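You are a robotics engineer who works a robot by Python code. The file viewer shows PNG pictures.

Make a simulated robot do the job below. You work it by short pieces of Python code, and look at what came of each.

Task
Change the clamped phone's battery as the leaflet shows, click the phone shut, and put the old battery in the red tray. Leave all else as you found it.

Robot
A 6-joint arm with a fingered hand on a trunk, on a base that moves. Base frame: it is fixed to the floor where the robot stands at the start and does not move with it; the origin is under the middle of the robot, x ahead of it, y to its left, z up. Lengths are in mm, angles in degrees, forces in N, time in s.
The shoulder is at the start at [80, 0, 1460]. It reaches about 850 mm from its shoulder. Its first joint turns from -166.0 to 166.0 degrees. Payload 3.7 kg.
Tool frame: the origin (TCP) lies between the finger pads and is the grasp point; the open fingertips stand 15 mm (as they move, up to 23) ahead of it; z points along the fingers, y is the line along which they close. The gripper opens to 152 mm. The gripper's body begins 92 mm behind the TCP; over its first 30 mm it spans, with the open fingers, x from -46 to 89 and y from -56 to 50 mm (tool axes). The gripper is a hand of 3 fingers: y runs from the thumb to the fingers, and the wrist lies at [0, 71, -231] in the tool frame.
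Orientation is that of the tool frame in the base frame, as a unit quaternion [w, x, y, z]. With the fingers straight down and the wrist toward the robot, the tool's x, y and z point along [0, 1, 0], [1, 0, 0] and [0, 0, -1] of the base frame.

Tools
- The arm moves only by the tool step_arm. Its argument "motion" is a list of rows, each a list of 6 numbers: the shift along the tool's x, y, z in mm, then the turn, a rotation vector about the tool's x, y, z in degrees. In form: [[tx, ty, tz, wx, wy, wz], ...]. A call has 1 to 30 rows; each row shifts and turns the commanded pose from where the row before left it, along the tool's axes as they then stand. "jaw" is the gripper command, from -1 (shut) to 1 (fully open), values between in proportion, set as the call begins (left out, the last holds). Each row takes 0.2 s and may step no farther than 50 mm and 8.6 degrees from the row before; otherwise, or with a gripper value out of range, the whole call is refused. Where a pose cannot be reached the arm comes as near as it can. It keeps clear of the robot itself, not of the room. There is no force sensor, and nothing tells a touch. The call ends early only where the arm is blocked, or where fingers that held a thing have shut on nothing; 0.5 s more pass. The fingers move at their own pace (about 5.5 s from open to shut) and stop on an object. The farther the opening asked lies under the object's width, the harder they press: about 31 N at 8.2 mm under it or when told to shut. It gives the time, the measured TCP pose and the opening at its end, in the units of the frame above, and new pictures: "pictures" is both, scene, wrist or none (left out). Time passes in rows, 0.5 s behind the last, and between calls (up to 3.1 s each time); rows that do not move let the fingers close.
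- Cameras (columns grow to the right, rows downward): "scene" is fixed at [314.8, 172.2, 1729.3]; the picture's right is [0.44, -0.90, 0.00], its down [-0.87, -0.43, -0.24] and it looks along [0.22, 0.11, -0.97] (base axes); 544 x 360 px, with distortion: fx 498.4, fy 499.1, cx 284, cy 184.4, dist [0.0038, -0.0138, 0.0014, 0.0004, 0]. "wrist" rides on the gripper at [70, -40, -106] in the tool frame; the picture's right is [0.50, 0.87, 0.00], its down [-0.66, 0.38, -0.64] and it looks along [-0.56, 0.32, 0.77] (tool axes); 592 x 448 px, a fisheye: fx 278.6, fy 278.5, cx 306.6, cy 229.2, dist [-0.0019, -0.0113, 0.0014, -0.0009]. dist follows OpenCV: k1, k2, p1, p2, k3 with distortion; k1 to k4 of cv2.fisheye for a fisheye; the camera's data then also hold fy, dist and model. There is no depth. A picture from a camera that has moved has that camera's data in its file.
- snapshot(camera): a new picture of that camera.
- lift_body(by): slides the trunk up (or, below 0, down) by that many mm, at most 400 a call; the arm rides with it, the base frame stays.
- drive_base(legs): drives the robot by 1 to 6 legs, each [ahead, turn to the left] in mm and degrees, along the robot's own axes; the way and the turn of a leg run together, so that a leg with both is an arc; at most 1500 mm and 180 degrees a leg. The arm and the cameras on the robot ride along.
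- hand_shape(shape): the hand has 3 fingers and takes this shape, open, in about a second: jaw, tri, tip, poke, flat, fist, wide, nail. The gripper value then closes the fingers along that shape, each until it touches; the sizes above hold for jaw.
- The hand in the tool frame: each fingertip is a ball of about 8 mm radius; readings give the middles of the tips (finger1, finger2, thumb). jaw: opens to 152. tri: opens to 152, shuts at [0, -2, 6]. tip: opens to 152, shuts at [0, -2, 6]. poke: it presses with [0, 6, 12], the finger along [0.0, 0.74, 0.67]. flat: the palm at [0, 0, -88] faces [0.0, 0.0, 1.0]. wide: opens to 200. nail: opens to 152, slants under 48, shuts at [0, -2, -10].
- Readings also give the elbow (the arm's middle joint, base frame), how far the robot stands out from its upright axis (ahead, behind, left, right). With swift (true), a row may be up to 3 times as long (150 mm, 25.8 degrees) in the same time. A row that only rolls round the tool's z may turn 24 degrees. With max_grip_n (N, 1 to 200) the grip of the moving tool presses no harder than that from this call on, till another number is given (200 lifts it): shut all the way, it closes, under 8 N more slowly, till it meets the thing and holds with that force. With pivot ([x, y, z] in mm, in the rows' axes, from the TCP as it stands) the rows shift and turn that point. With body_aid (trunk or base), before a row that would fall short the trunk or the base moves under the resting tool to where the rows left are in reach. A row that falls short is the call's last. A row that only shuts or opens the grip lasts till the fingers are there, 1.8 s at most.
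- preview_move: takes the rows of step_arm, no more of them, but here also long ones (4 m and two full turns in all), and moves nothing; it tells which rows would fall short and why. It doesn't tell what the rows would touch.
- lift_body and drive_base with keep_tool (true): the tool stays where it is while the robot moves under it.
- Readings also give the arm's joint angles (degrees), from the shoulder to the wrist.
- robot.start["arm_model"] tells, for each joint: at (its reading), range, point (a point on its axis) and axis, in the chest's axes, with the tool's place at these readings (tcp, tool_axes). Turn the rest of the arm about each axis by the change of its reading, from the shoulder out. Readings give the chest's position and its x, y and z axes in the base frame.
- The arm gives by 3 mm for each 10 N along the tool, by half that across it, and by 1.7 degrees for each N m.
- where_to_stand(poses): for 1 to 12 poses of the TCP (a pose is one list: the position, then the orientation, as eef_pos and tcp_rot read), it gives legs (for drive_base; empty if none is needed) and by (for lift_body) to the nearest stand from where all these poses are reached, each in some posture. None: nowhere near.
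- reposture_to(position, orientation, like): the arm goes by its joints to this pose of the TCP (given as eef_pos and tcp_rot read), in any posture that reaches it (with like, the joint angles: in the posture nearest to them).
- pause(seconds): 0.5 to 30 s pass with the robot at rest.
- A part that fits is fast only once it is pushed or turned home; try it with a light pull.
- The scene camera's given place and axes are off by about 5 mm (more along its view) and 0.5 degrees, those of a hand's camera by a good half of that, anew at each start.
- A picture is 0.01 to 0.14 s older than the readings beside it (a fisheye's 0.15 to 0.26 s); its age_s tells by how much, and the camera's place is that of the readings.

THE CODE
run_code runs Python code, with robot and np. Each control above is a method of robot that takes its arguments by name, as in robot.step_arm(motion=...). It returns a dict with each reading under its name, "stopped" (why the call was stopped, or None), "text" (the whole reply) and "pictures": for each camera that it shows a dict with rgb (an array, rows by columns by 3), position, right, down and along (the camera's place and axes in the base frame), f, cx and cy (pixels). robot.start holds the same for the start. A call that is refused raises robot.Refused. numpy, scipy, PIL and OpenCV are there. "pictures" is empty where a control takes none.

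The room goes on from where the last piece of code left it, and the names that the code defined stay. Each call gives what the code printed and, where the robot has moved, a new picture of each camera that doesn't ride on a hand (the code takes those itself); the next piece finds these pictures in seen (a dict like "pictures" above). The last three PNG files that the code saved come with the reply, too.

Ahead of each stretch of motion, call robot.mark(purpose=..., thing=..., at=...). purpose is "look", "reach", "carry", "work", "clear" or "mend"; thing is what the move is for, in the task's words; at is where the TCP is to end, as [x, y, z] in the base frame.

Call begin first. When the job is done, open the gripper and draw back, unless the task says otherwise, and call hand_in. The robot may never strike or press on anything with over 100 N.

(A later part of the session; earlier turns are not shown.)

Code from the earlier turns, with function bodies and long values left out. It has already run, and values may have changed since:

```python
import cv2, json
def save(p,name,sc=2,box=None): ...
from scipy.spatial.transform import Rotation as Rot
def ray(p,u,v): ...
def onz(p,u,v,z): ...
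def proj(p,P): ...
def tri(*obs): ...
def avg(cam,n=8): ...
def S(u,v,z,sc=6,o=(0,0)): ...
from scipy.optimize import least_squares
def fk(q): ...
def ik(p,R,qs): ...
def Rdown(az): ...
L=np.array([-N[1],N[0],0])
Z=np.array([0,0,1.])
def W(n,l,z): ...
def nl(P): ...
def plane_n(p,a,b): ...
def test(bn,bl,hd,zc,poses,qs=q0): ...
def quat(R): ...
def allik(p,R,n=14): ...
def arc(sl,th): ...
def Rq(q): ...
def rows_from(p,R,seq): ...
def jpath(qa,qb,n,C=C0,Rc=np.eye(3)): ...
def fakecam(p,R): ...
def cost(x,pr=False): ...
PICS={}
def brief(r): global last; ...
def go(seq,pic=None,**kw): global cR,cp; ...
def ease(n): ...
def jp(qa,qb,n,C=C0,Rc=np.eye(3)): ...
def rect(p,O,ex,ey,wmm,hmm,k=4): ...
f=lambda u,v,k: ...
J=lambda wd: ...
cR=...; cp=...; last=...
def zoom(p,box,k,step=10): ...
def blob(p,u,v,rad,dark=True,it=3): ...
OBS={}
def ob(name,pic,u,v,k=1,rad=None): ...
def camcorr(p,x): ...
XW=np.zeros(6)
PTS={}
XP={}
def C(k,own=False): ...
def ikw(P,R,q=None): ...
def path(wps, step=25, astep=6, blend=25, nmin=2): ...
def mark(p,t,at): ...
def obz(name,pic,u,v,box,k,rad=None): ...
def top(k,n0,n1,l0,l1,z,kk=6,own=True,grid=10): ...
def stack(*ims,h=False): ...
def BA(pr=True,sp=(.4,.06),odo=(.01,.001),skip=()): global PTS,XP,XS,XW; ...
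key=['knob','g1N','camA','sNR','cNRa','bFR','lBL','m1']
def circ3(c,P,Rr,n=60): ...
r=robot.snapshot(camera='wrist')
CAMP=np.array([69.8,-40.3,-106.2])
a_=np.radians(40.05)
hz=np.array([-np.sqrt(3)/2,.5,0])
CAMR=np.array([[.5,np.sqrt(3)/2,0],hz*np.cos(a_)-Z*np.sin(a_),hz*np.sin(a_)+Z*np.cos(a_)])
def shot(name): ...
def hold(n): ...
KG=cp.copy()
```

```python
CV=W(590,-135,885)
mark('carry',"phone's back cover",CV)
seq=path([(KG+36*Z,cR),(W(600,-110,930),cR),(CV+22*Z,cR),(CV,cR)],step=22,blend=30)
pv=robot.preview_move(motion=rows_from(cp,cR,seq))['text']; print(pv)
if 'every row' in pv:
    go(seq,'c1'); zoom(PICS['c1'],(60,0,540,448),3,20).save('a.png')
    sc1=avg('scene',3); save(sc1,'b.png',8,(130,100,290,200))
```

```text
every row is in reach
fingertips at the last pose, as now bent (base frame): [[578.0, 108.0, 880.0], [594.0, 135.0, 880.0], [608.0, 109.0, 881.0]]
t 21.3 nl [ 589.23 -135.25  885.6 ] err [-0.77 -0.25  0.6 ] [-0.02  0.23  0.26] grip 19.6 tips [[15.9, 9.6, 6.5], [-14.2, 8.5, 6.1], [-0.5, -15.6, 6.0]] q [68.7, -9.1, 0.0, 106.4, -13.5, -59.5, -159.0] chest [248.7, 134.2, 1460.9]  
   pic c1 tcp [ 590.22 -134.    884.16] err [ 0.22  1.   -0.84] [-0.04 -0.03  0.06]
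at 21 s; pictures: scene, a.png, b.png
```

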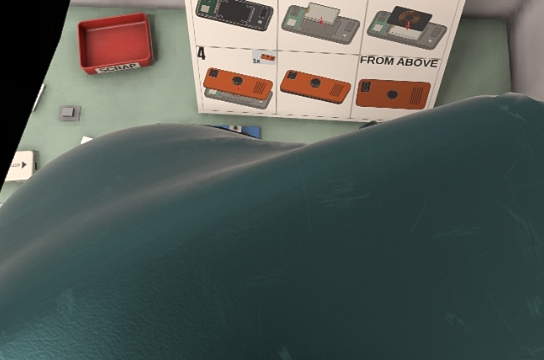

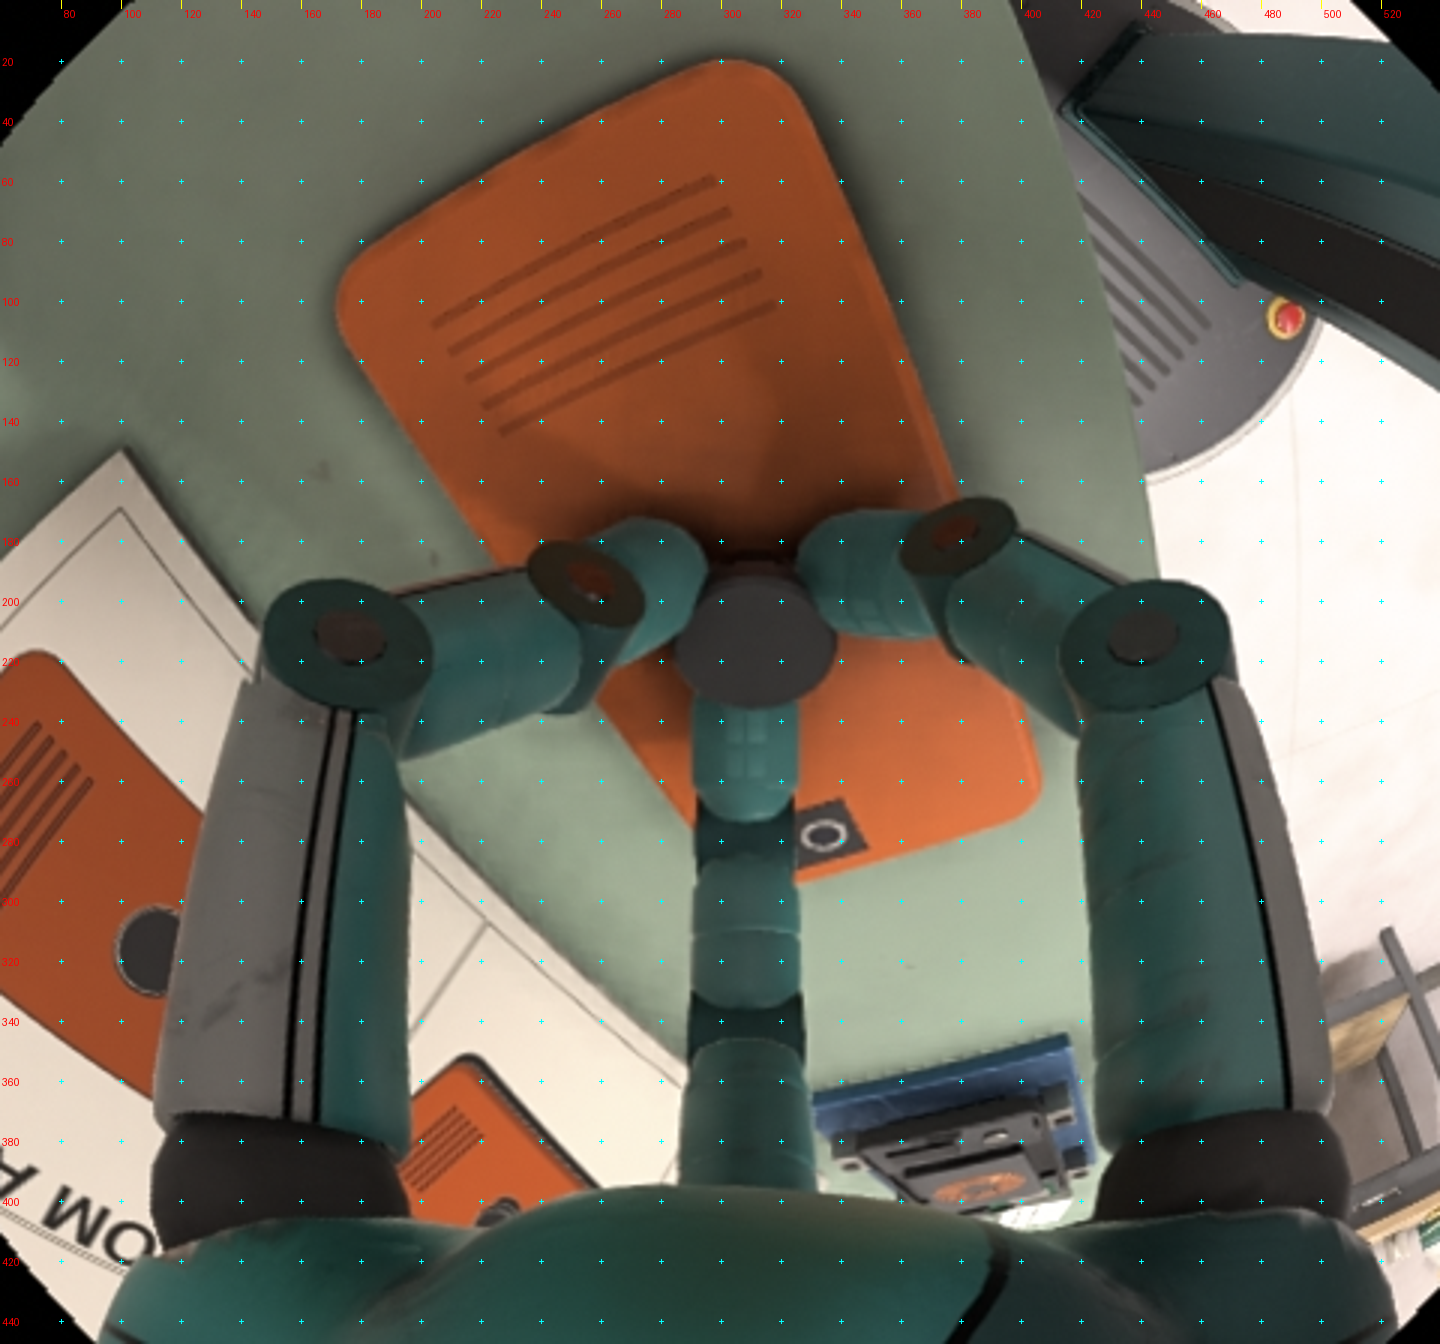

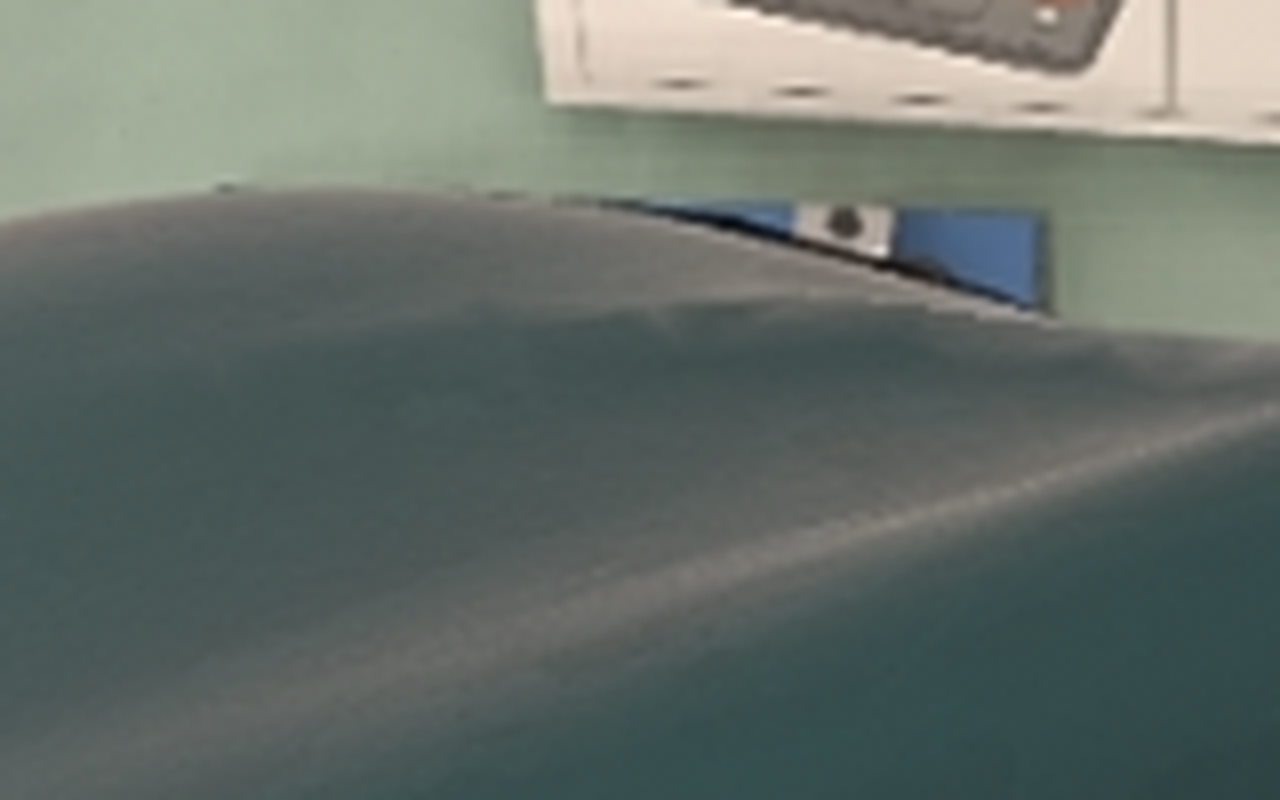

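```python
for n_,uv in dict(m2=(320,469),m1=(434,559),lBR=(124,447),sFR=(851,1166),sNR=(1063,1115),sNL=(1078,1163)).items(): obz(n_,'c1',*uv,(60,0),3)
BA(key+['lBR'],sp=(.7,.1),odo=(2,.2))
def flow(a,b_,pts):
    ga=cv2.cvtColor(PICS[a]['rgb'],cv2.COLOR_RGB2GRAY); gb=cv2.cvtColor(PICS[b_]['rgb'],cv2.COLOR_RGB2GRAY)
    p0=np.array(pts,np.float32).reshape(-1,1,2); p1_,st,er=cv2.calcOpticalFlowPyrLK(ga,gb,p0,None,winSize=(15,15),maxLevel=2); return (p1_-p0).reshape(-1,2)
CV=W(590,-135,881)
go(path([(CV,cR)],step=2),'c2')
pts=[(99.5,169),(72,217),(222,307),(203.5,108),(298,59),(333.5,277)]
print(flow('c1','c2',pts))
c=C('c1'); P=onz(c,99.5,169,872); print('per mm',proj(c,P+Z)-proj(c,P)); P=onz(c,222,307,872); print('per mm',proj(c,P+Z)-proj(c,P))
```

```text
cost 64.1 XW [-0.63  0.51  2.71 -0.02 -0.01  0.09] sd [0.43 1.61 1.7  0.14 0.14 0.11] XS [ 2.5   3.5   2.86 -0.31 -0.55 -0.4 ] odo [-0.77  2.09 -0.33]
sNR [568.7  133.88 881.13] {'p1': 0.2, 'sc': 0.6, 'leaf': 0.1, 'p2': 0.3, 'p3': 0.1, 'c1': 0.2}
knob [613.49 185.83 906.09] {'p1': 0.7, 'sc': 0.4, 'p2': 0.2, 'p3': 0.4}
lBR [ 685.11 -214.29  865.01] {'w0': 1.2, 'leaf': 0.4, 'sc': 0.7, 'c1': 0.6}
m1 [ 641.96 -159.96  861.16] {'w0': 0.2, 'leaf': 0.4, 'sc': 0.3, 'c1': 0.2}
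lBL [692.7  206.34 864.99] {'leaf': 0.3, 'sc': 0.4, 'p1': 0.2}
g1N [590.77 121.85 890.31] {'p2': 0.2, 'p1': 0.3, 'p3': 0.1}
cNRa [563.67 123.38 879.16] {'p2': 0.6, 'p1': 0.6, 'p3': 0.2}
camA [617.22 240.22 891.42] {'p2': 0.3, 'sc': 0.4, 'p1': 0.4, 'p3': 0.3}
bFR [622.76 345.43 868.18] {'p2': 0.2, 'sc': 0.1, 'p1': 0.5, 'p3': 0.2}
t 22.2 nl [ 590.26 -134.4   883.2 ] err [0.26 0.6  2.2 ] [-0.11 -0.01  0.16] grip 19.9 tips [[15.7, 8.6, 5.0], [-14.2, 8.7, 5.3], [0.2, -16.3, 5.0]] q [68.4, -9.1, 0.0, 105.9, -13.9, -58.9, -158.4] chest [247.9, 134.1, 1460.9]  
   pic c2 tcp [ 591.75 -134.4   882.43] err [1.75 0.6  1.43] [-0.12 -0.16  0.14]
[[-1.49  1.11]
 [-1.78  1.57]
 [-0.07  2.41]
 [-0.26  0.23]
 [ 0.38 -0.2 ]
 [ 0.16  0.14]]
per mm [-0.92  0.87]
per mm [-0.24  1.05]
at 22 s; pictures: scene
```

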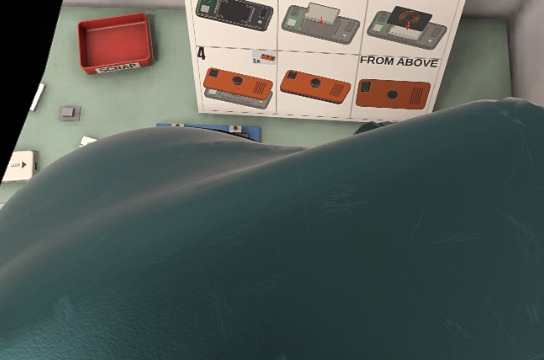

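```python
mark('clear',"phone's back cover",CV+40*Z)
go(hold(1),'c3',jaw=J(44))
mark('reach','coil plate in the phone',W(614,186,900))
seq=path([(CV+52*Z,cR),(W(614,186,938),Rdown(204))],step=25,blend=26)
pv=robot.preview_move(motion=rows_from(cp,cR,seq))['text']; print(pv)
if 'every row' in pv:
    go(seq,'o1',jaw=J(104)); zoom(PICS['o1'],(160,0,460,320),5,20).save('a.png')
    top('o1',555,675,95,280,886,9).save('b.png')
```

```text
t 23.8 nl [ 590.83 -134.11  880.4 ] err [ 0.83  0.89 -0.6 ] [-0.01  0.11  0.16] grip 41.0 tips [[14.8, 9.0, 1.2], [-15.0, 9.6, 0.1], [-0.5, -21.1, 2.8]] q [68.5, -9.0, 0.0, 105.6, -13.7, -58.7, -158.5] chest [248.7, 134.3, 1460.7]  
   pic c3 tcp [ 590.05 -133.48  881.19] err [0.05 1.52 0.19] [-0.05  0.08  0.12]
every row is in reach
fingertips at the last pose, as now bent (base frame): [[485.0, 404.0, 938.0], [472.0, 431.0, 938.0], [504.0, 429.0, 936.0]]
t 27.3 nl [614.17 188.27 937.9 ] err [ 0.17  2.27 -0.1 ] [-0.03 -0.16 -0.08] grip 102.6 tips [[52.4, 29.7, 5.9], [-51.7, 29.9, 6.8], [0.3, -60.2, 6.2]] q [0.5, -10.9, 0.0, 119.6, -21.3, -74.4, -148.1] chest [248.6, 134.4, 1460.8]  
   pic o1 tcp [613.3  189.47 937.87] err [-0.7   3.47 -0.13] [-0.14 -0.23 -0.03]
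at 27 s; pictures: scene, a.png, b.png
```

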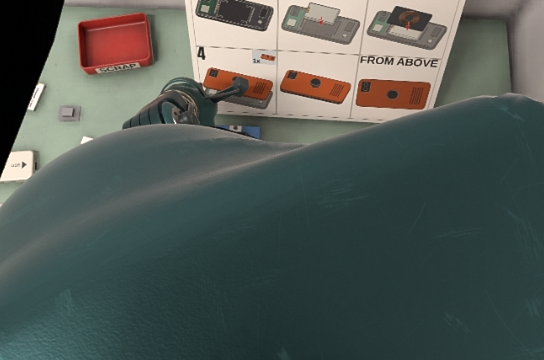

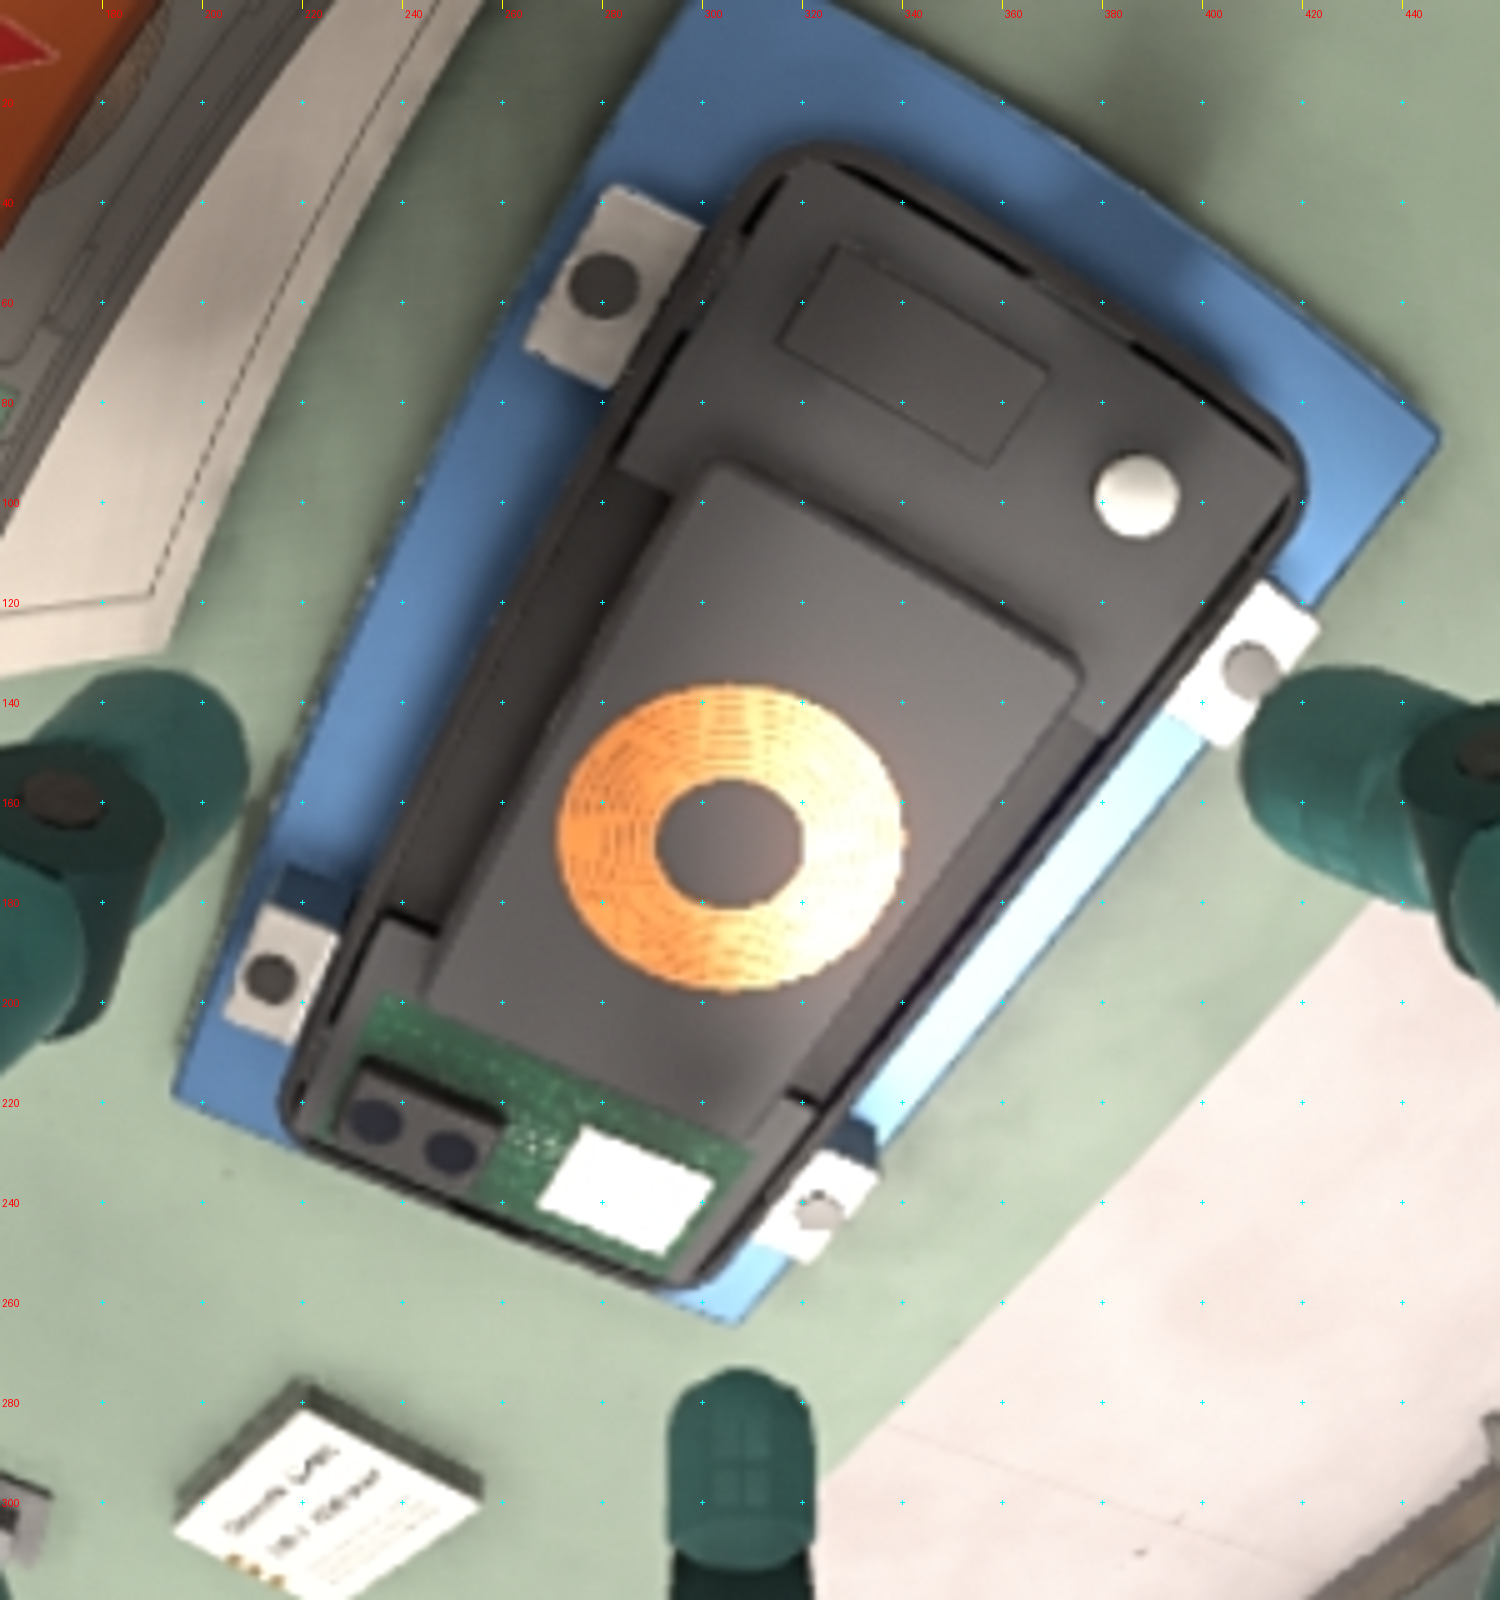

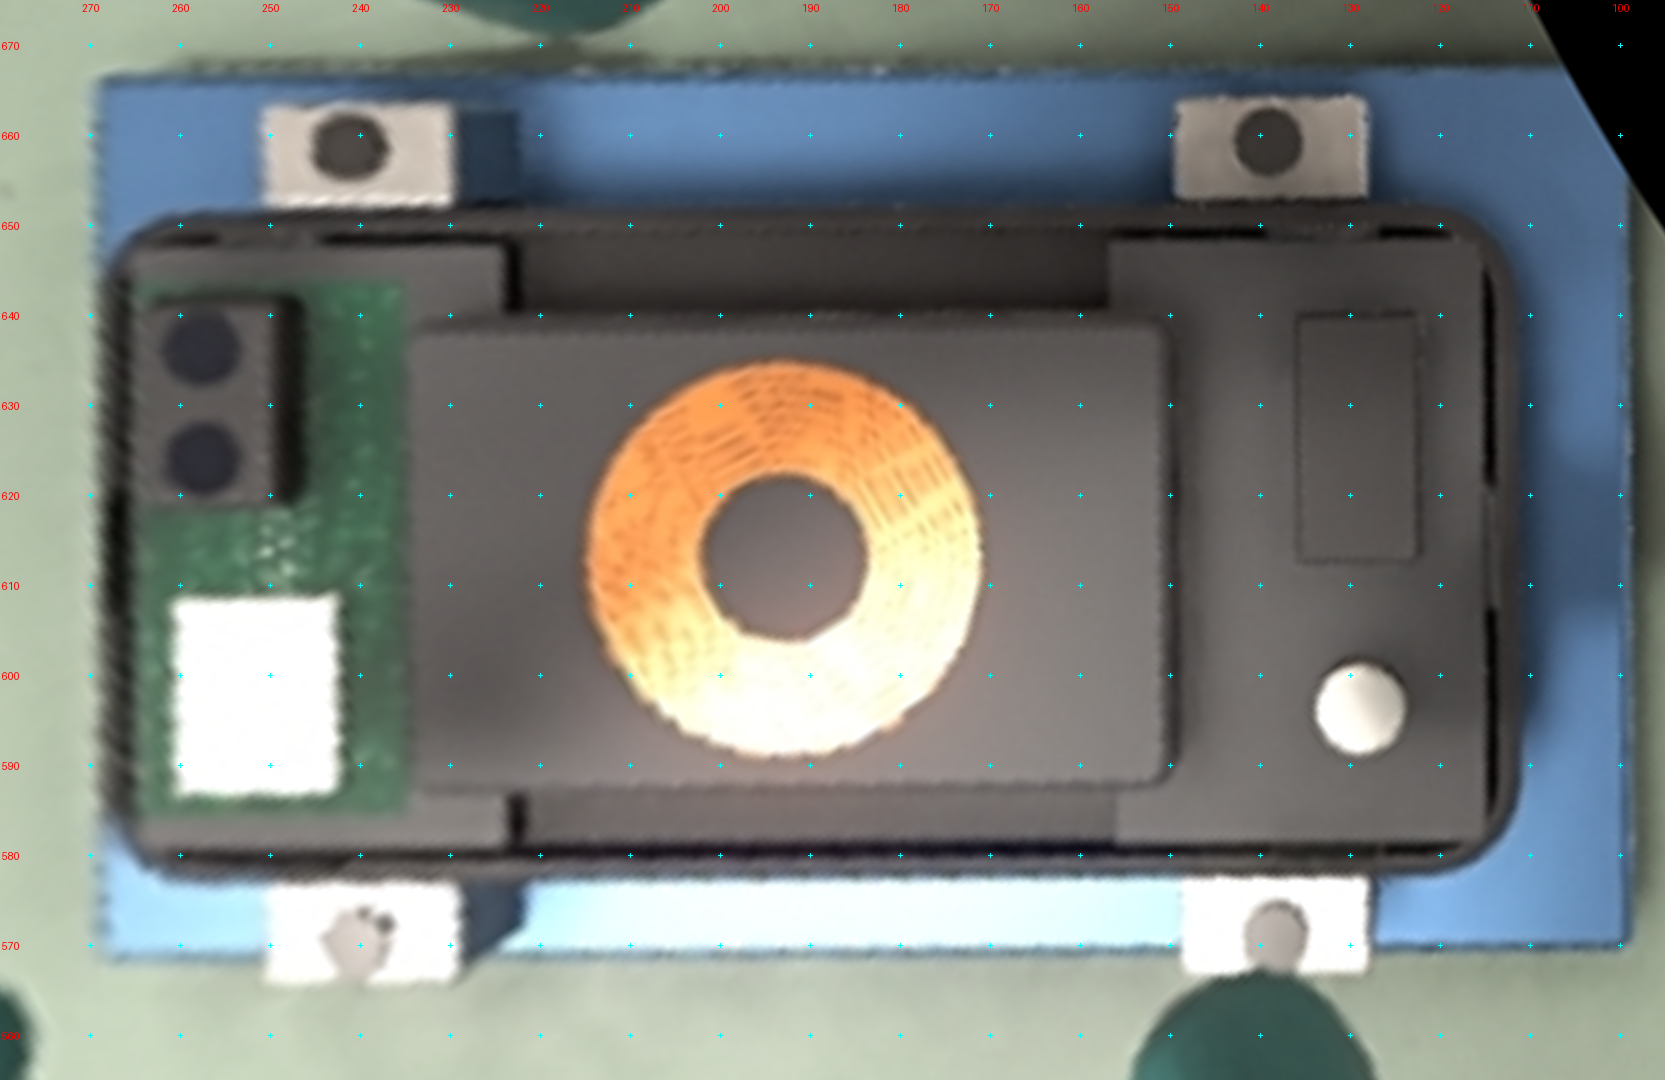

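```python
for n_,uv in dict(sFR=(604,286),sNR=(1249,669),sFL=(270,979),sNL=(819,1210),cFRa=(613,181),cFRb=(524,347),cFLa=(271,904),cNRa=(1319,626),cNRb=(1225,748),cNLb=(808,1264),
   bFR=(305,1410),bNR=(480,1503),bFL=(175,1531),lBL=(165,650)).items(): obz(n_,'o1',*uv,(160,0),5)
def pnp(k,prior=(3,.3),names=None):
    c=C(k); ns=[n for n in OBS if k in OBS[n] and n in PTS and (names is None or n in names)]
    P=np.array([PTS[n] for n in ns]); uv=np.array([OBS[n][k] for n in ns])
    r=least_squares(lambda x:np.r_[(proj(camcorr(c,x),P)-uv).ravel()/.4,x/([prior[0]]*3+[prior[1]]*3)],np.zeros(6),loss='soft_l1',f_scale=2)
    XP[k]=r.x; t,R=truepose(k); p=PICS[k]
    print(k,'res',dict(zip(ns,np.linalg.norm(r.fun[:-6].reshape(-1,2)*.4,axis=1).round(1).tolist())))
    print('  vision tcp',nl(t),'- cmd',nl(t-p['cp']),nl(np.degrees(Rot.from_matrix(R@p['cR'].T).as_rotvec())),'- reading',nl(t-p['tcp']))
    return t,R
def truepose(k):
    c=C(k,True); A=np.array([c['right'],c['down'],c['along']]).T@Rot.from_rotvec(np.radians(XW[3:])).as_matrix().T
    R=Rot.from_matrix(A@CAMR).as_matrix(); return c['position']-A@XW[:3]-R@CAMP,R
for k in ('p1','p2','p3','c1','o1'): pnp(k)
zoom(PICS['c3'],(120,0,500,340),3,20).save('a.png')
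```

```text
p1 res {'sFR': 0.2, 'sNR': 0.1, 'sFL': 0.2, 'sNL': 0.1, 'lens1': 0.1, 'lens2': 0.1, 'knob': 0.7, 'lBL': 0.2, 'x1': 0.2, 'x0': 0.2, 'g1N': 0.3, 'g1F': 0.2, 'g5N': 0.2, 'g5F': 0.1, 'cNRa': 0.5, 'cNRb': 0.5, 'cFRa': 0.2, 'cFRb': 0.1, 'cNLb': 0.6, 'cFLa': 0.2, 'camA': 0.4, 'camB': 0.1, 'bFR': 0.4, 'bFL': 0.2}
  vision tcp [ 595.88  139.59 1014.37] - cmd [ 0.08  0.94 -0.43] [-0.27 -0.06 -0.08] - reading [ 0.08  0.94 -0.43]
p2 res {'sFR': 0.1, 'sNR': 0.2, 'sFL': 0.1, 'sNL': 0.4, 'lens2': 0.2, 'knob': 0.2, 'g1N': 0.2, 'g1F': 0.1, 'g5N': 0.3, 'g5F': 0.3, 'cNRa': 0.5, 'cNRb': 0.1, 'cFRa': 0.2, 'cFRb': 0.1, 'cNLb': 0.2, 'cFLa': 0.2, 'camA': 0.2, 'camB': 0.2, 'bFR': 0.2, 'bNR': 0.2, 'bNL': 0.3, 'bFL': 0.2}
  vision tcp [612.64 185.89 937.91] - cmd [-1.36 -0.11 -0.09] [-0.07 -0.02  0.37] - reading [-0.47  0.76 -1.39]
p3 res {'sFR': 0.3, 'sNR': 0.1, 'sFL': 0.3, 'sNL': 0.2, 'lens2': 0.2, 'knob': 0.4, 'g1N': 0.1, 'g1F': 0.1, 'g5N': 0.2, 'g5F': 0.3, 'cNRa': 0.2, 'cNRb': 0.2, 'cFRa': 0.3, 'cFRb': 0.1, 'cNLb': 0.5, 'cFLa': 0.2, 'camA': 0.3, 'camB': 0.0, 'bFR': 0.1, 'bNR': 0.1}
  vision tcp [613.45 187.03 904.95] - cmd [-0.78  0.    0.15] [ 0.02 -0.    0.09] - reading [-1.02 -0.67 -2.85]
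c1 res {'sFR': 1.3, 'sNR': 0.2, 'sNL': 2.5, 'lBR': 0.5, 'm1': 0.3, 'm2': 0.5}
  vision tcp [ 589.66 -134.71  886.05] - cmd [-0.34  0.29  1.05] [0.03 0.17 0.11] - reading [-0.56 -0.71  1.89]
o1 res {'sFR': 0.5, 'sNR': 0.5, 'sFL': 0.4, 'sNL': 0.5, 'lBL': 0.0, 'cNRa': 0.5, 'cNRb': 0.4, 'cFRa': 0.5, 'cFRb': 0.5, 'cNLb': 0.6, 'cFLa': 0.9, 'bFR': 0.5, 'bNR': 1.4, 'bFL': 1.0}
  vision tcp [613.79 184.6  937.43] - cmd [-0.21 -1.4  -0.57] [-0.31 -0.07 -0.24] - reading [ 0.5  -4.87 -0.44]
at 27 s; pictures: a.png
```

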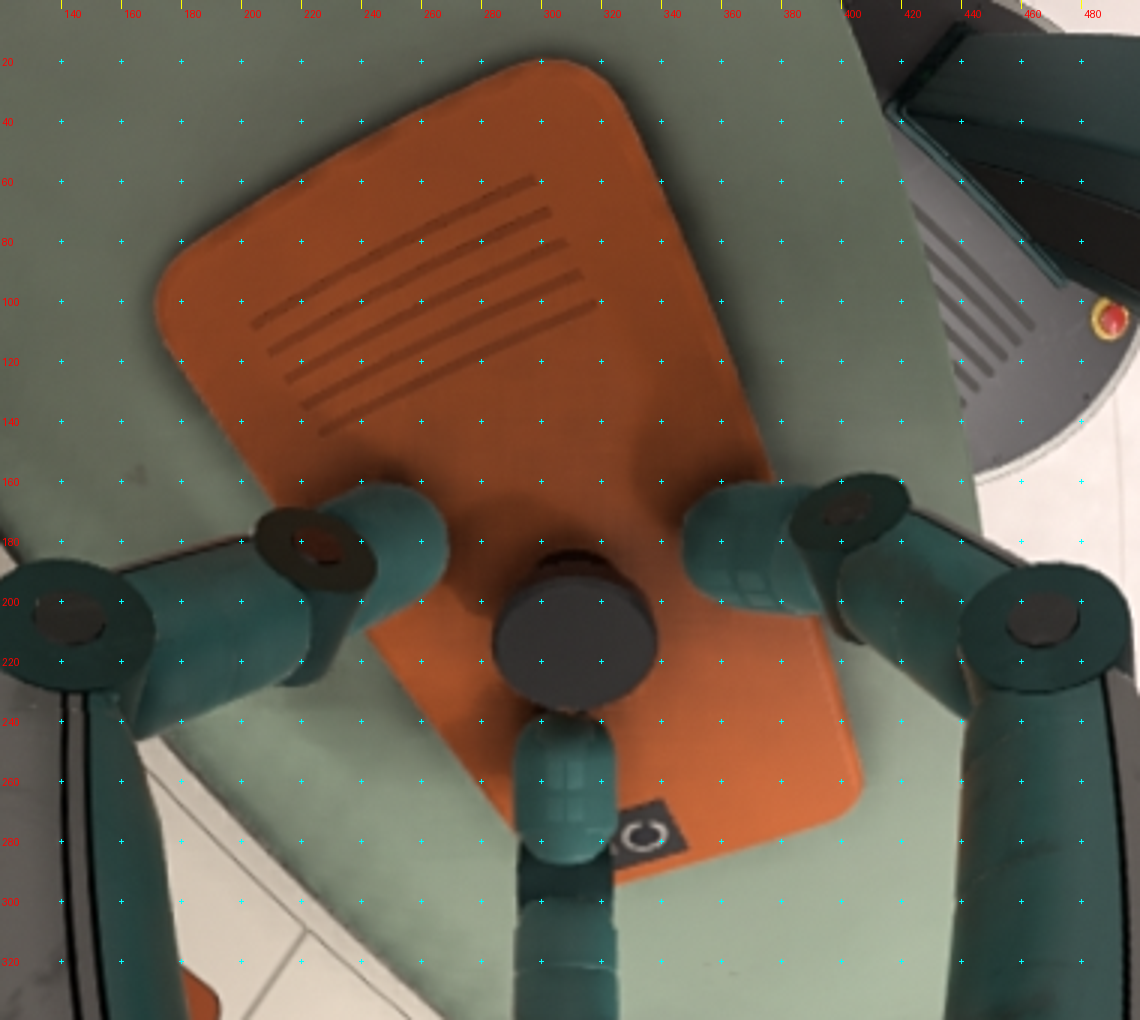

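```python
def usecmd(p):
    p.setdefault('rd',(p['position'].copy(),p['tcp'].copy()))
    p['position']=p['cp']+p['cR']@CAMP; p['right'],p['down'],p['along']=(p['cR']@CAMR.T).T
for k,p in PICS.items():
    if k not in('sc','w0','leaf'): usecmd(p)
_shot=shot
def shot(name):
    p=_shot(name); usecmd(p); return p
BA(True,sp=(.6,.15),odo=(2,.2))
for k in ('p1','p2','p3','c1','o1'): pnp(k,(.6,.15))
def gam(p,g=.6): return dict(p,rgb=(255*(p['rgb']/255.)**g).astype(np.uint8))
stack(zoom(gam(PICS['c1']),(325,335,435,420),10,100),zoom(gam(PICS['c3']),(325,335,435,420),10,100)).save('a.png')
PICS['o1']['rgb']=avg('wrist',10)['rgb']
top(gam(C('o1',True),.7),570,660,100,275,886,10,grid=0).save('b.png')
```

```text
cost 72.4 XW [-0.49  0.49  2.92  0.06 -0.05  0.12] sd [0.39 1.53 1.7  0.13 0.12 0.11] XS [ 2.66  2.78  1.45 -0.35 -0.57 -0.34] odo [-0.42  1.08 -0.28]
sFR [660.08 134.36 880.72] {'p1': 0.1, 'sc': 0.3, 'p2': 0.2, 'p3': 0.5, 'c1': 1.2, 'o1': 0.4}
sNR [569.15 134.18 880.6 ] {'p1': 0.2, 'sc': 0.6, 'leaf': 0.1, 'p2': 0.3, 'p3': 0.1, 'c1': 0.1, 'o1': 0.3}
sFL [659.9  239.37 880.62] {'p1': 0.2, 'sc': 0.1, 'p2': 0.2, 'p3': 0.3, 'o1': 0.2}
sNL [569.01 239.08 880.58] {'p1': 0.1, 'sc': 0.3, 'leaf': 0.4, 'p2': 0.5, 'p3': 0.2, 'c1': 2.7, 'o1': 0.4}
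lens1 [638.   250.69 890.8 ] {'p1': 0.2, 'sc': 0.2}
lens2 [625.42 250.62 890.78] {'p1': 0.1, 'sc': 0.2, 'p2': 0.2, 'p3': 0.1}
knob [614.03 186.18 905.68] {'p1': 0.8, 'sc': 0.4, 'p2': 0.2, 'p3': 0.4}
lBR [ 685.17 -214.84  864.31] {'w0': 1.1, 'leaf': 0.4, 'sc': 0.6, 'c1': 0.5}
m1 [ 642.07 -160.31  860.44] {'w0': 0.2, 'leaf': 0.4, 'sc': 0.3, 'c1': 0.2}
m2 [ 651.1  -186.47  860.39] {'w0': 0.4, 'leaf': 0.2, 'sc': 0.4, 'c1': 0.4}
lBL [693.38 206.76 864.29] {'leaf': 0.3, 'sc': 0.4, 'p1': 0.3, 'o1': 0.0}
x1 [758.75  61.67 986.31] {'leaf': 0.6, 'p1': 0.3, 'sc': 0.2}
x0 [693.31  62.68 872.41] {'leaf': 0.3, 'p1': 0.2, 'sc': 0.1}
g1N [591.23 122.11 890.01] {'p2': 0.2, 'p1': 0.3, 'p3': 0.1}
g1F [637.84 122.15 890.02] {'p2': 0.1, 'p1': 0.2, 'p3': 0.1}
g5N [591.11 142.5  890.02] {'p2': 0.3, 'p1': 0.2, 'p3': 0.2}
g5F [637.75 142.55 890.01] {'p2': 0.3, 'p1': 0.0, 'p3': 0.3}
cNRa [564.18 123.72 879.09] {'p2': 0.4, 'p1': 0.7, 'p3': 0.3, 'o1': 0.5}
cNRb [564.33 144.87 879.14] {'p2': 0.2, 'p1': 0.4, 'p3': 0.2, 'o1': 0.2}
cFRa [664.98 123.46 879.08] {'p2': 0.2, 'p1': 0.1, 'p3': 0.4, 'o1': 0.4}
cFRb [664.68 145.39 879.13] {'p2': 0.2, 'p1': 0.0, 'p3': 0.2, 'o1': 0.3}
cNLb [563.8  250.45 879.13] {'p2': 0.2, 'p1': 0.6, 'p3': 0.6, 'o1': 0.5}
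cFLa [664.25 228.57 879.17] {'p2': 0.2, 'p1': 0.2, 'p3': 0.4, 'o1': 0.5}
camA [617.83 240.76 890.87] {'p2': 0.2, 'sc': 0.4, 'p1': 0.4, 'p3': 0.3}
camB [617.78 259.44 890.87] {'p2': 0.2, 'sc': 0.1, 'p1': 0.2, 'p3': 0.1}
bFR [623.48 346.64 867.36] {'p2': 0.3, 'sc': 0.2, 'p1': 0.4, 'p3': 0.2, 'o1': 0.5}
bNR [578.95 357.46 867.31] {'p2': 0.3, 'sc': 0.6, 'p3': 0.1, 'o1': 0.9}
bNL [593.83 423.75 867.36] {'p2': 0.2, 'sc': 0.3}
bFL [638.88 412.35 867.35] {'p2': 0.5, 'sc': 0.1, 'p1': 0.2, 'o1': 0.8}
p1 res {'sFR': 0.1, 'sNR': 0.2, 'sFL': 0.2, 'sNL': 0.1, 'lens1': 0.2, 'lens2': 0.1, 'knob': 0.8, 'lBL': 0.3, 'x1': 0.3, 'x0': 0.2, 'g1N': 0.3, 'g1F': 0.2, 'g5N': 0.2, 'g5F': 0.0, 'cNRa': 0.7, 'cNRb': 0.4, 'cFRa': 0.1, 'cFRb': 0.0, 'cNLb': 0.6, 'cFLa': 0.2, 'camA': 0.4, 'camB': 0.2, 'bFR': 0.4, 'bFL': 0.2}
  vision tcp [ 596.4   139.58 1014.42] - cmd [ 0.59  0.93 -0.38] [-0.09 -0.06 -0.06] - reading [ 0.59  0.93 -0.38]
p2 res {'sFR': 0.2, 'sNR': 0.3, 'sFL': 0.2, 'sNL': 0.5, 'lens2': 0.2, 'knob': 0.2, 'g1N': 0.2, 'g1F': 0.1, 'g5N': 0.3, 'g5F': 0.3, 'cNRa': 0.4, 'cNRb': 0.2, 'cFRa': 0.2, 'cFRb': 0.2, 'cNLb': 0.2, 'cFLa': 0.2, 'camA': 0.2, 'camB': 0.2, 'bFR': 0.3, 'bNR': 0.3, 'bNL': 0.2, 'bFL': 0.5}
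  vision tcp [613.25 186.14 938.01] - cmd [-0.75  0.14  0.01] [-0.01  0.01  0.37] - reading [ 0.15  1.01 -1.29]
p3 res {'sFR': 0.5, 'sNR': 0.1, 'sFL': 0.3, 'sNL': 0.2, 'lens2': 0.1, 'knob': 0.4, 'g1N': 0.1, 'g1F': 0.1, 'g5N': 0.2, 'g5F': 0.3, 'cNRa': 0.3, 'cNRb': 0.2, 'cFRa': 0.4, 'cFRb': 0.2, 'cNLb': 0.6, 'cFLa': 0.4, 'camA': 0.3, 'camB': 0.1, 'bFR': 0.2, 'bNR': 0.1}
  vision tcp [614.03 187.27 905.01] - cmd [-0.2   0.24  0.21] [ 0.07 -0.01  0.08] - reading [-0.44 -0.43 -2.79]
c1 res {'sFR': 1.2, 'sNR': 0.1, 'sNL': 2.7, 'lBR': 0.5, 'm1': 0.2, 'm2': 0.4}
  vision tcp [ 589.74 -135.06  885.68] - cmd [-0.26 -0.06  0.68] [0.13 0.05 0.06] - reading [-0.48 -1.06  1.51]
o1 res {'sFR': 0.4, 'sNR': 0.3, 'sFL': 0.2, 'sNL': 0.4, 'lBL': 0.0, 'cNRa': 0.5, 'cNRb': 0.2, 'cFRa': 0.4, 'cFRb': 0.3, 'cNLb': 0.5, 'cFLa': 0.5, 'bFR': 0.5, 'bNR': 0.9, 'bFL': 0.8}
  vision tcp [614.41 184.92 937.49] - cmd [ 0.41 -1.08 -0.51] [-0.24  0.02 -0.23] - reading [ 1.11 -4.55 -0.38]
at 27 s; pictures: a.png, b.png
```

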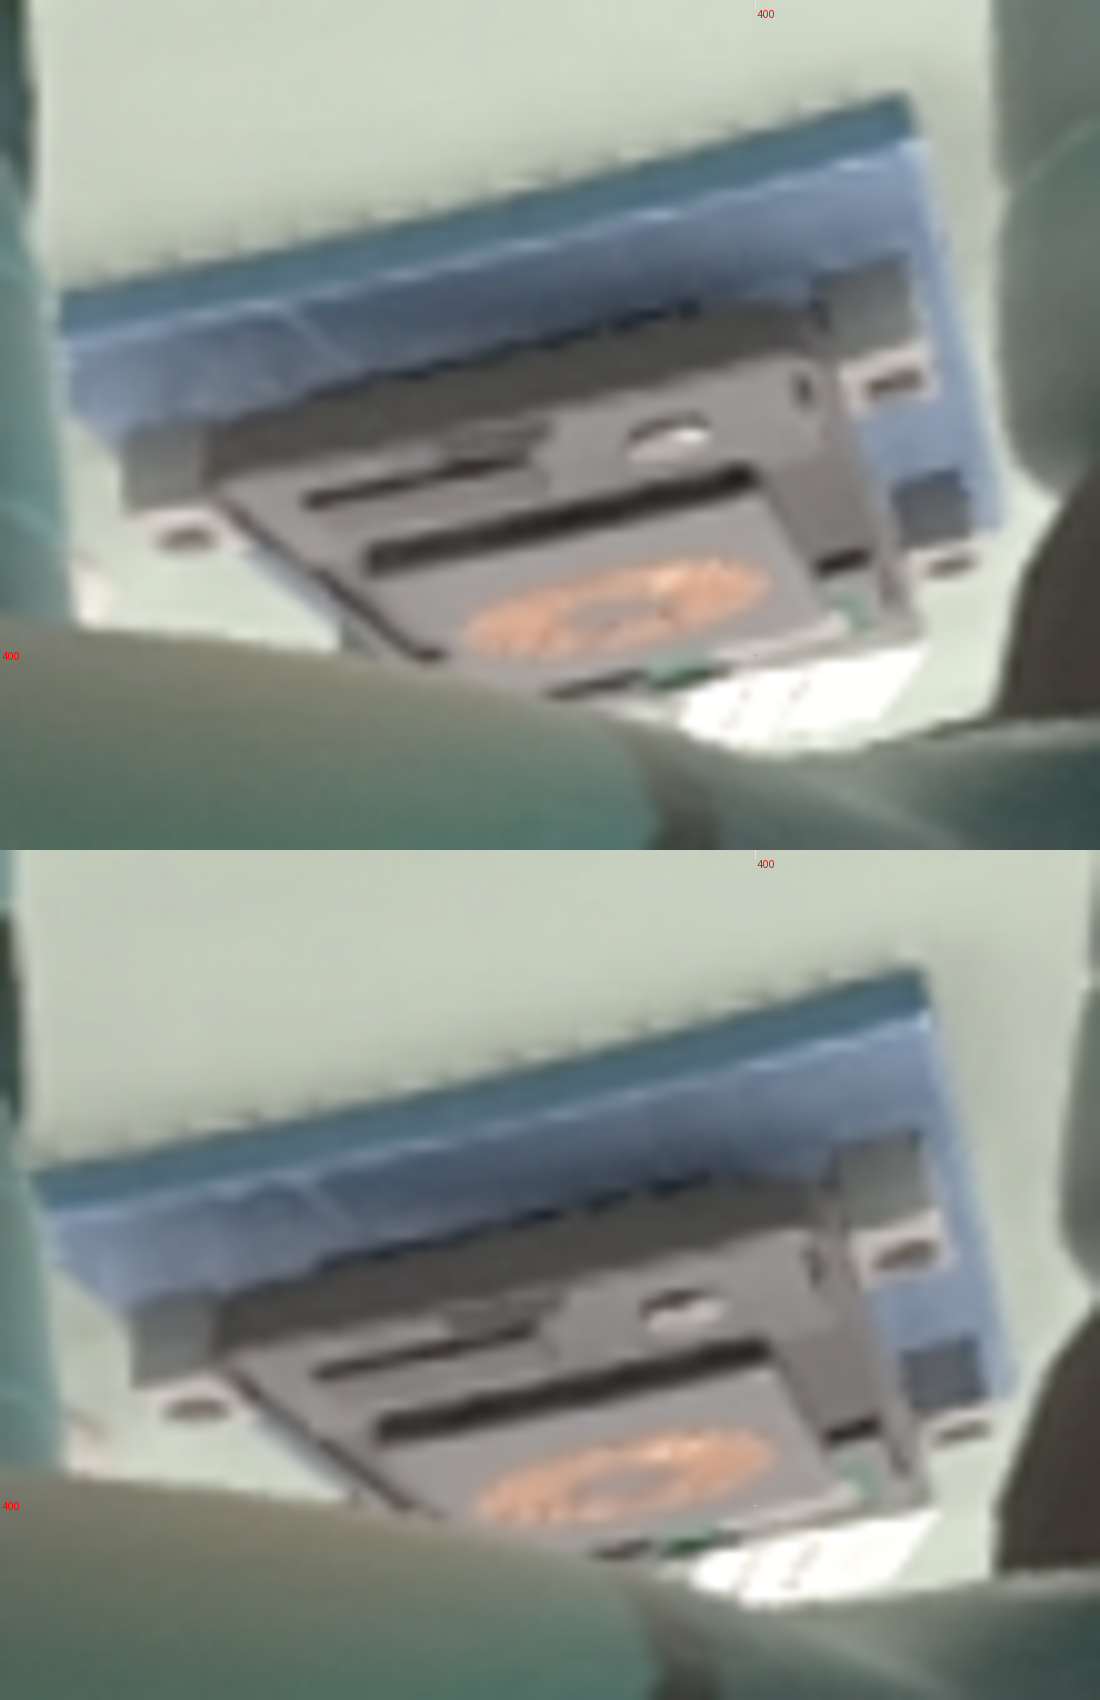

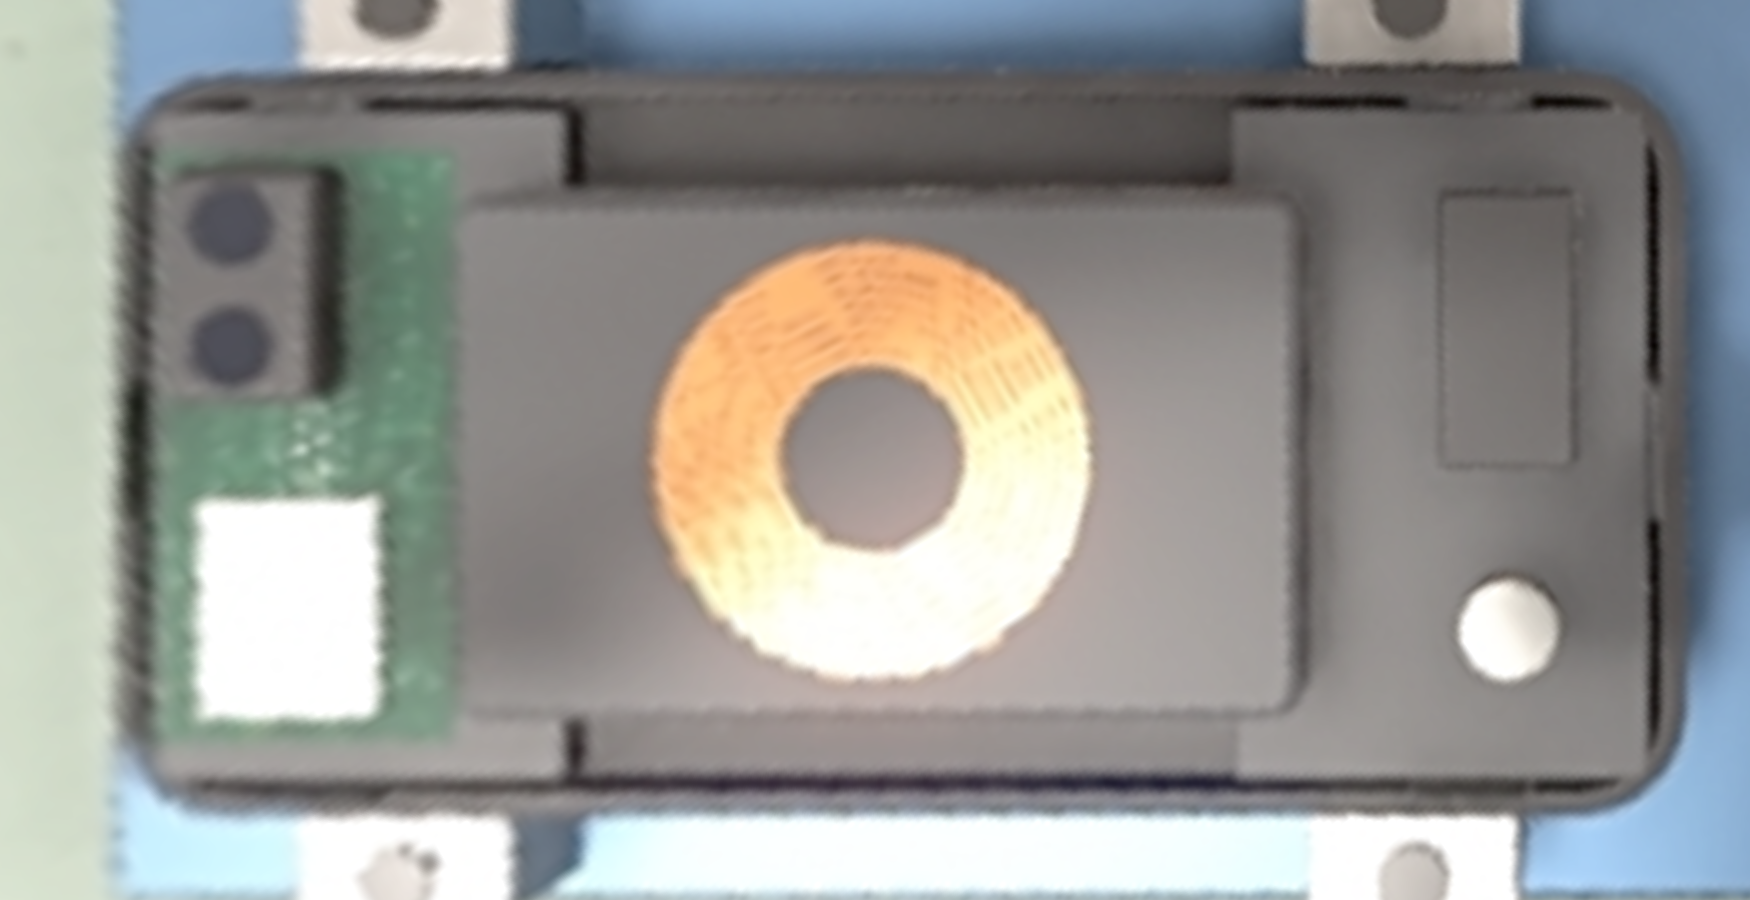

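```python
def obt(name,k,u,v,n1,l1,z,kk):
    P=W(n1-(v+.5)/kk,l1-(u+.5)/kk,z); OBS.setdefault(name,{})[k]=tuple(proj(C(k,True),P))
for n_,uv in dict(coil=(872,458),mot=(1508,632),coNR=(1297,708),coFR=(1296,207),deckNL=(565,775),spkN=(1441,465)).items(): obt(n_,'o1',*uv,660,275,886,10)
for n_,uv in dict(sFR=(185,543),sNR=(892,387),sNL=(947,569),coil=(617,609),mot=(669,443),coNR=(760,489),coFR=(368,580),deckNL=(871,567)).items(): obz(n_,'c1',*uv,(325,335),10)
BA(['coil','mot','coNR','coFR','deckNL','sNR','sFR','sNL'],sp=(.6,.15),odo=(2,.2))
c=C('c1',True)
def onl(c,u,v,l):
    o,d=ray(c,u,v); return nl(o+d*(l-o@L)/(d@L))
zc=lambda u,v:((u+.5)/10-.5+325,(v+.5)/10-.5+335)
print('coil end bottom/top',onl(c,*zc(560,503),145),onl(c,*zc(560,537),145))
print('phone end bottom/top',onl(c,*zc(620,328),107),onl(c,*zc(630,390),107))
print('plate end bottom/top',onl(c,*zc(500,195),94),onl(c,*zc(510,245),94))
print('recess wall',onl(c,*zc(840,553),222),onl(c,*zc(845,574),222))
```

```text
cost 59.2 XW [-0.39  0.68  3.29  0.16 -0.09  0.06] sd [0.39 1.56 1.73 0.12 0.12 0.11] XS [ 2.17  2.58  2.07 -0.35 -0.54 -0.36] odo [-0.36  1.04 -0.27]
sFR [660.17 134.46 880.63] {'p1': 0.1, 'sc': 0.3, 'p2': 0.2, 'p3': 0.5, 'c1': 0.2, 'o1': 0.4}
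sNR [569.31 134.28 880.57] {'p1': 0.2, 'sc': 0.6, 'leaf': 0.2, 'p2': 0.3, 'p3': 0.1, 'c1': 0.2, 'o1': 0.3}
sNL [569.17 238.97 880.57] {'p1': 0.1, 'sc': 0.3, 'leaf': 0.5, 'p2': 0.5, 'p3': 0.2, 'c1': 0.5, 'o1': 0.4}
coil [614.42 187.39 886.88] {'o1': 0.1, 'c1': 0.1}
mot [596.13 124.32 883.86] {'o1': 0.1, 'c1': 0.3}
coNR [589.05 145.4  885.82] {'o1': 0.2, 'c1': 0.5}
coFR [639.4  145.23 887.2 ] {'o1': 0.0, 'c1': 0.0}
deckNL [580.34 221.62 880.94] {'o1': 0.0, 'c1': 0.1}
coil end bottom/top [613.63 145.   881.95] [614.18 145.   886.6 ]
phone end bottom/top [597.98 107.   873.56] [597.93 107.   881.59]
plate end bottom/top [607.61  94.   858.43] [607.28  94.   865.  ]
recess wall [584.65 222.   877.28] [584.44 222.   880.85]
at 27 s; pictures: none, as the robot has not moved
```

```python
ex=PTS['lBR']-PTS['lBL']; ex/=np.linalg.norm(ex); ey=PTS['x0']-PTS['x1']; ey-=ex*(ey@ex); ey/=np.linalg.norm(ey)
O=PTS['lBL']-ey*260
a=rect(gam(C('p1',True),.7),O,ex,ey,150,260,6); b_=rect(gam(C('o1',True),.7),O,ex,ey,150,260,6)
stack(a,b_,h=True).save('a.png')
stack(rect(gam(C('leaf',True),.8),O+ex*140,ex,ey,280,120,6.5),rect(gam(C('sc'),.8),O+ex*140,ex,ey,280,120,6.5)).save('b.png')
```

```text
at 27 s; pictures: a.png, b.png
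```

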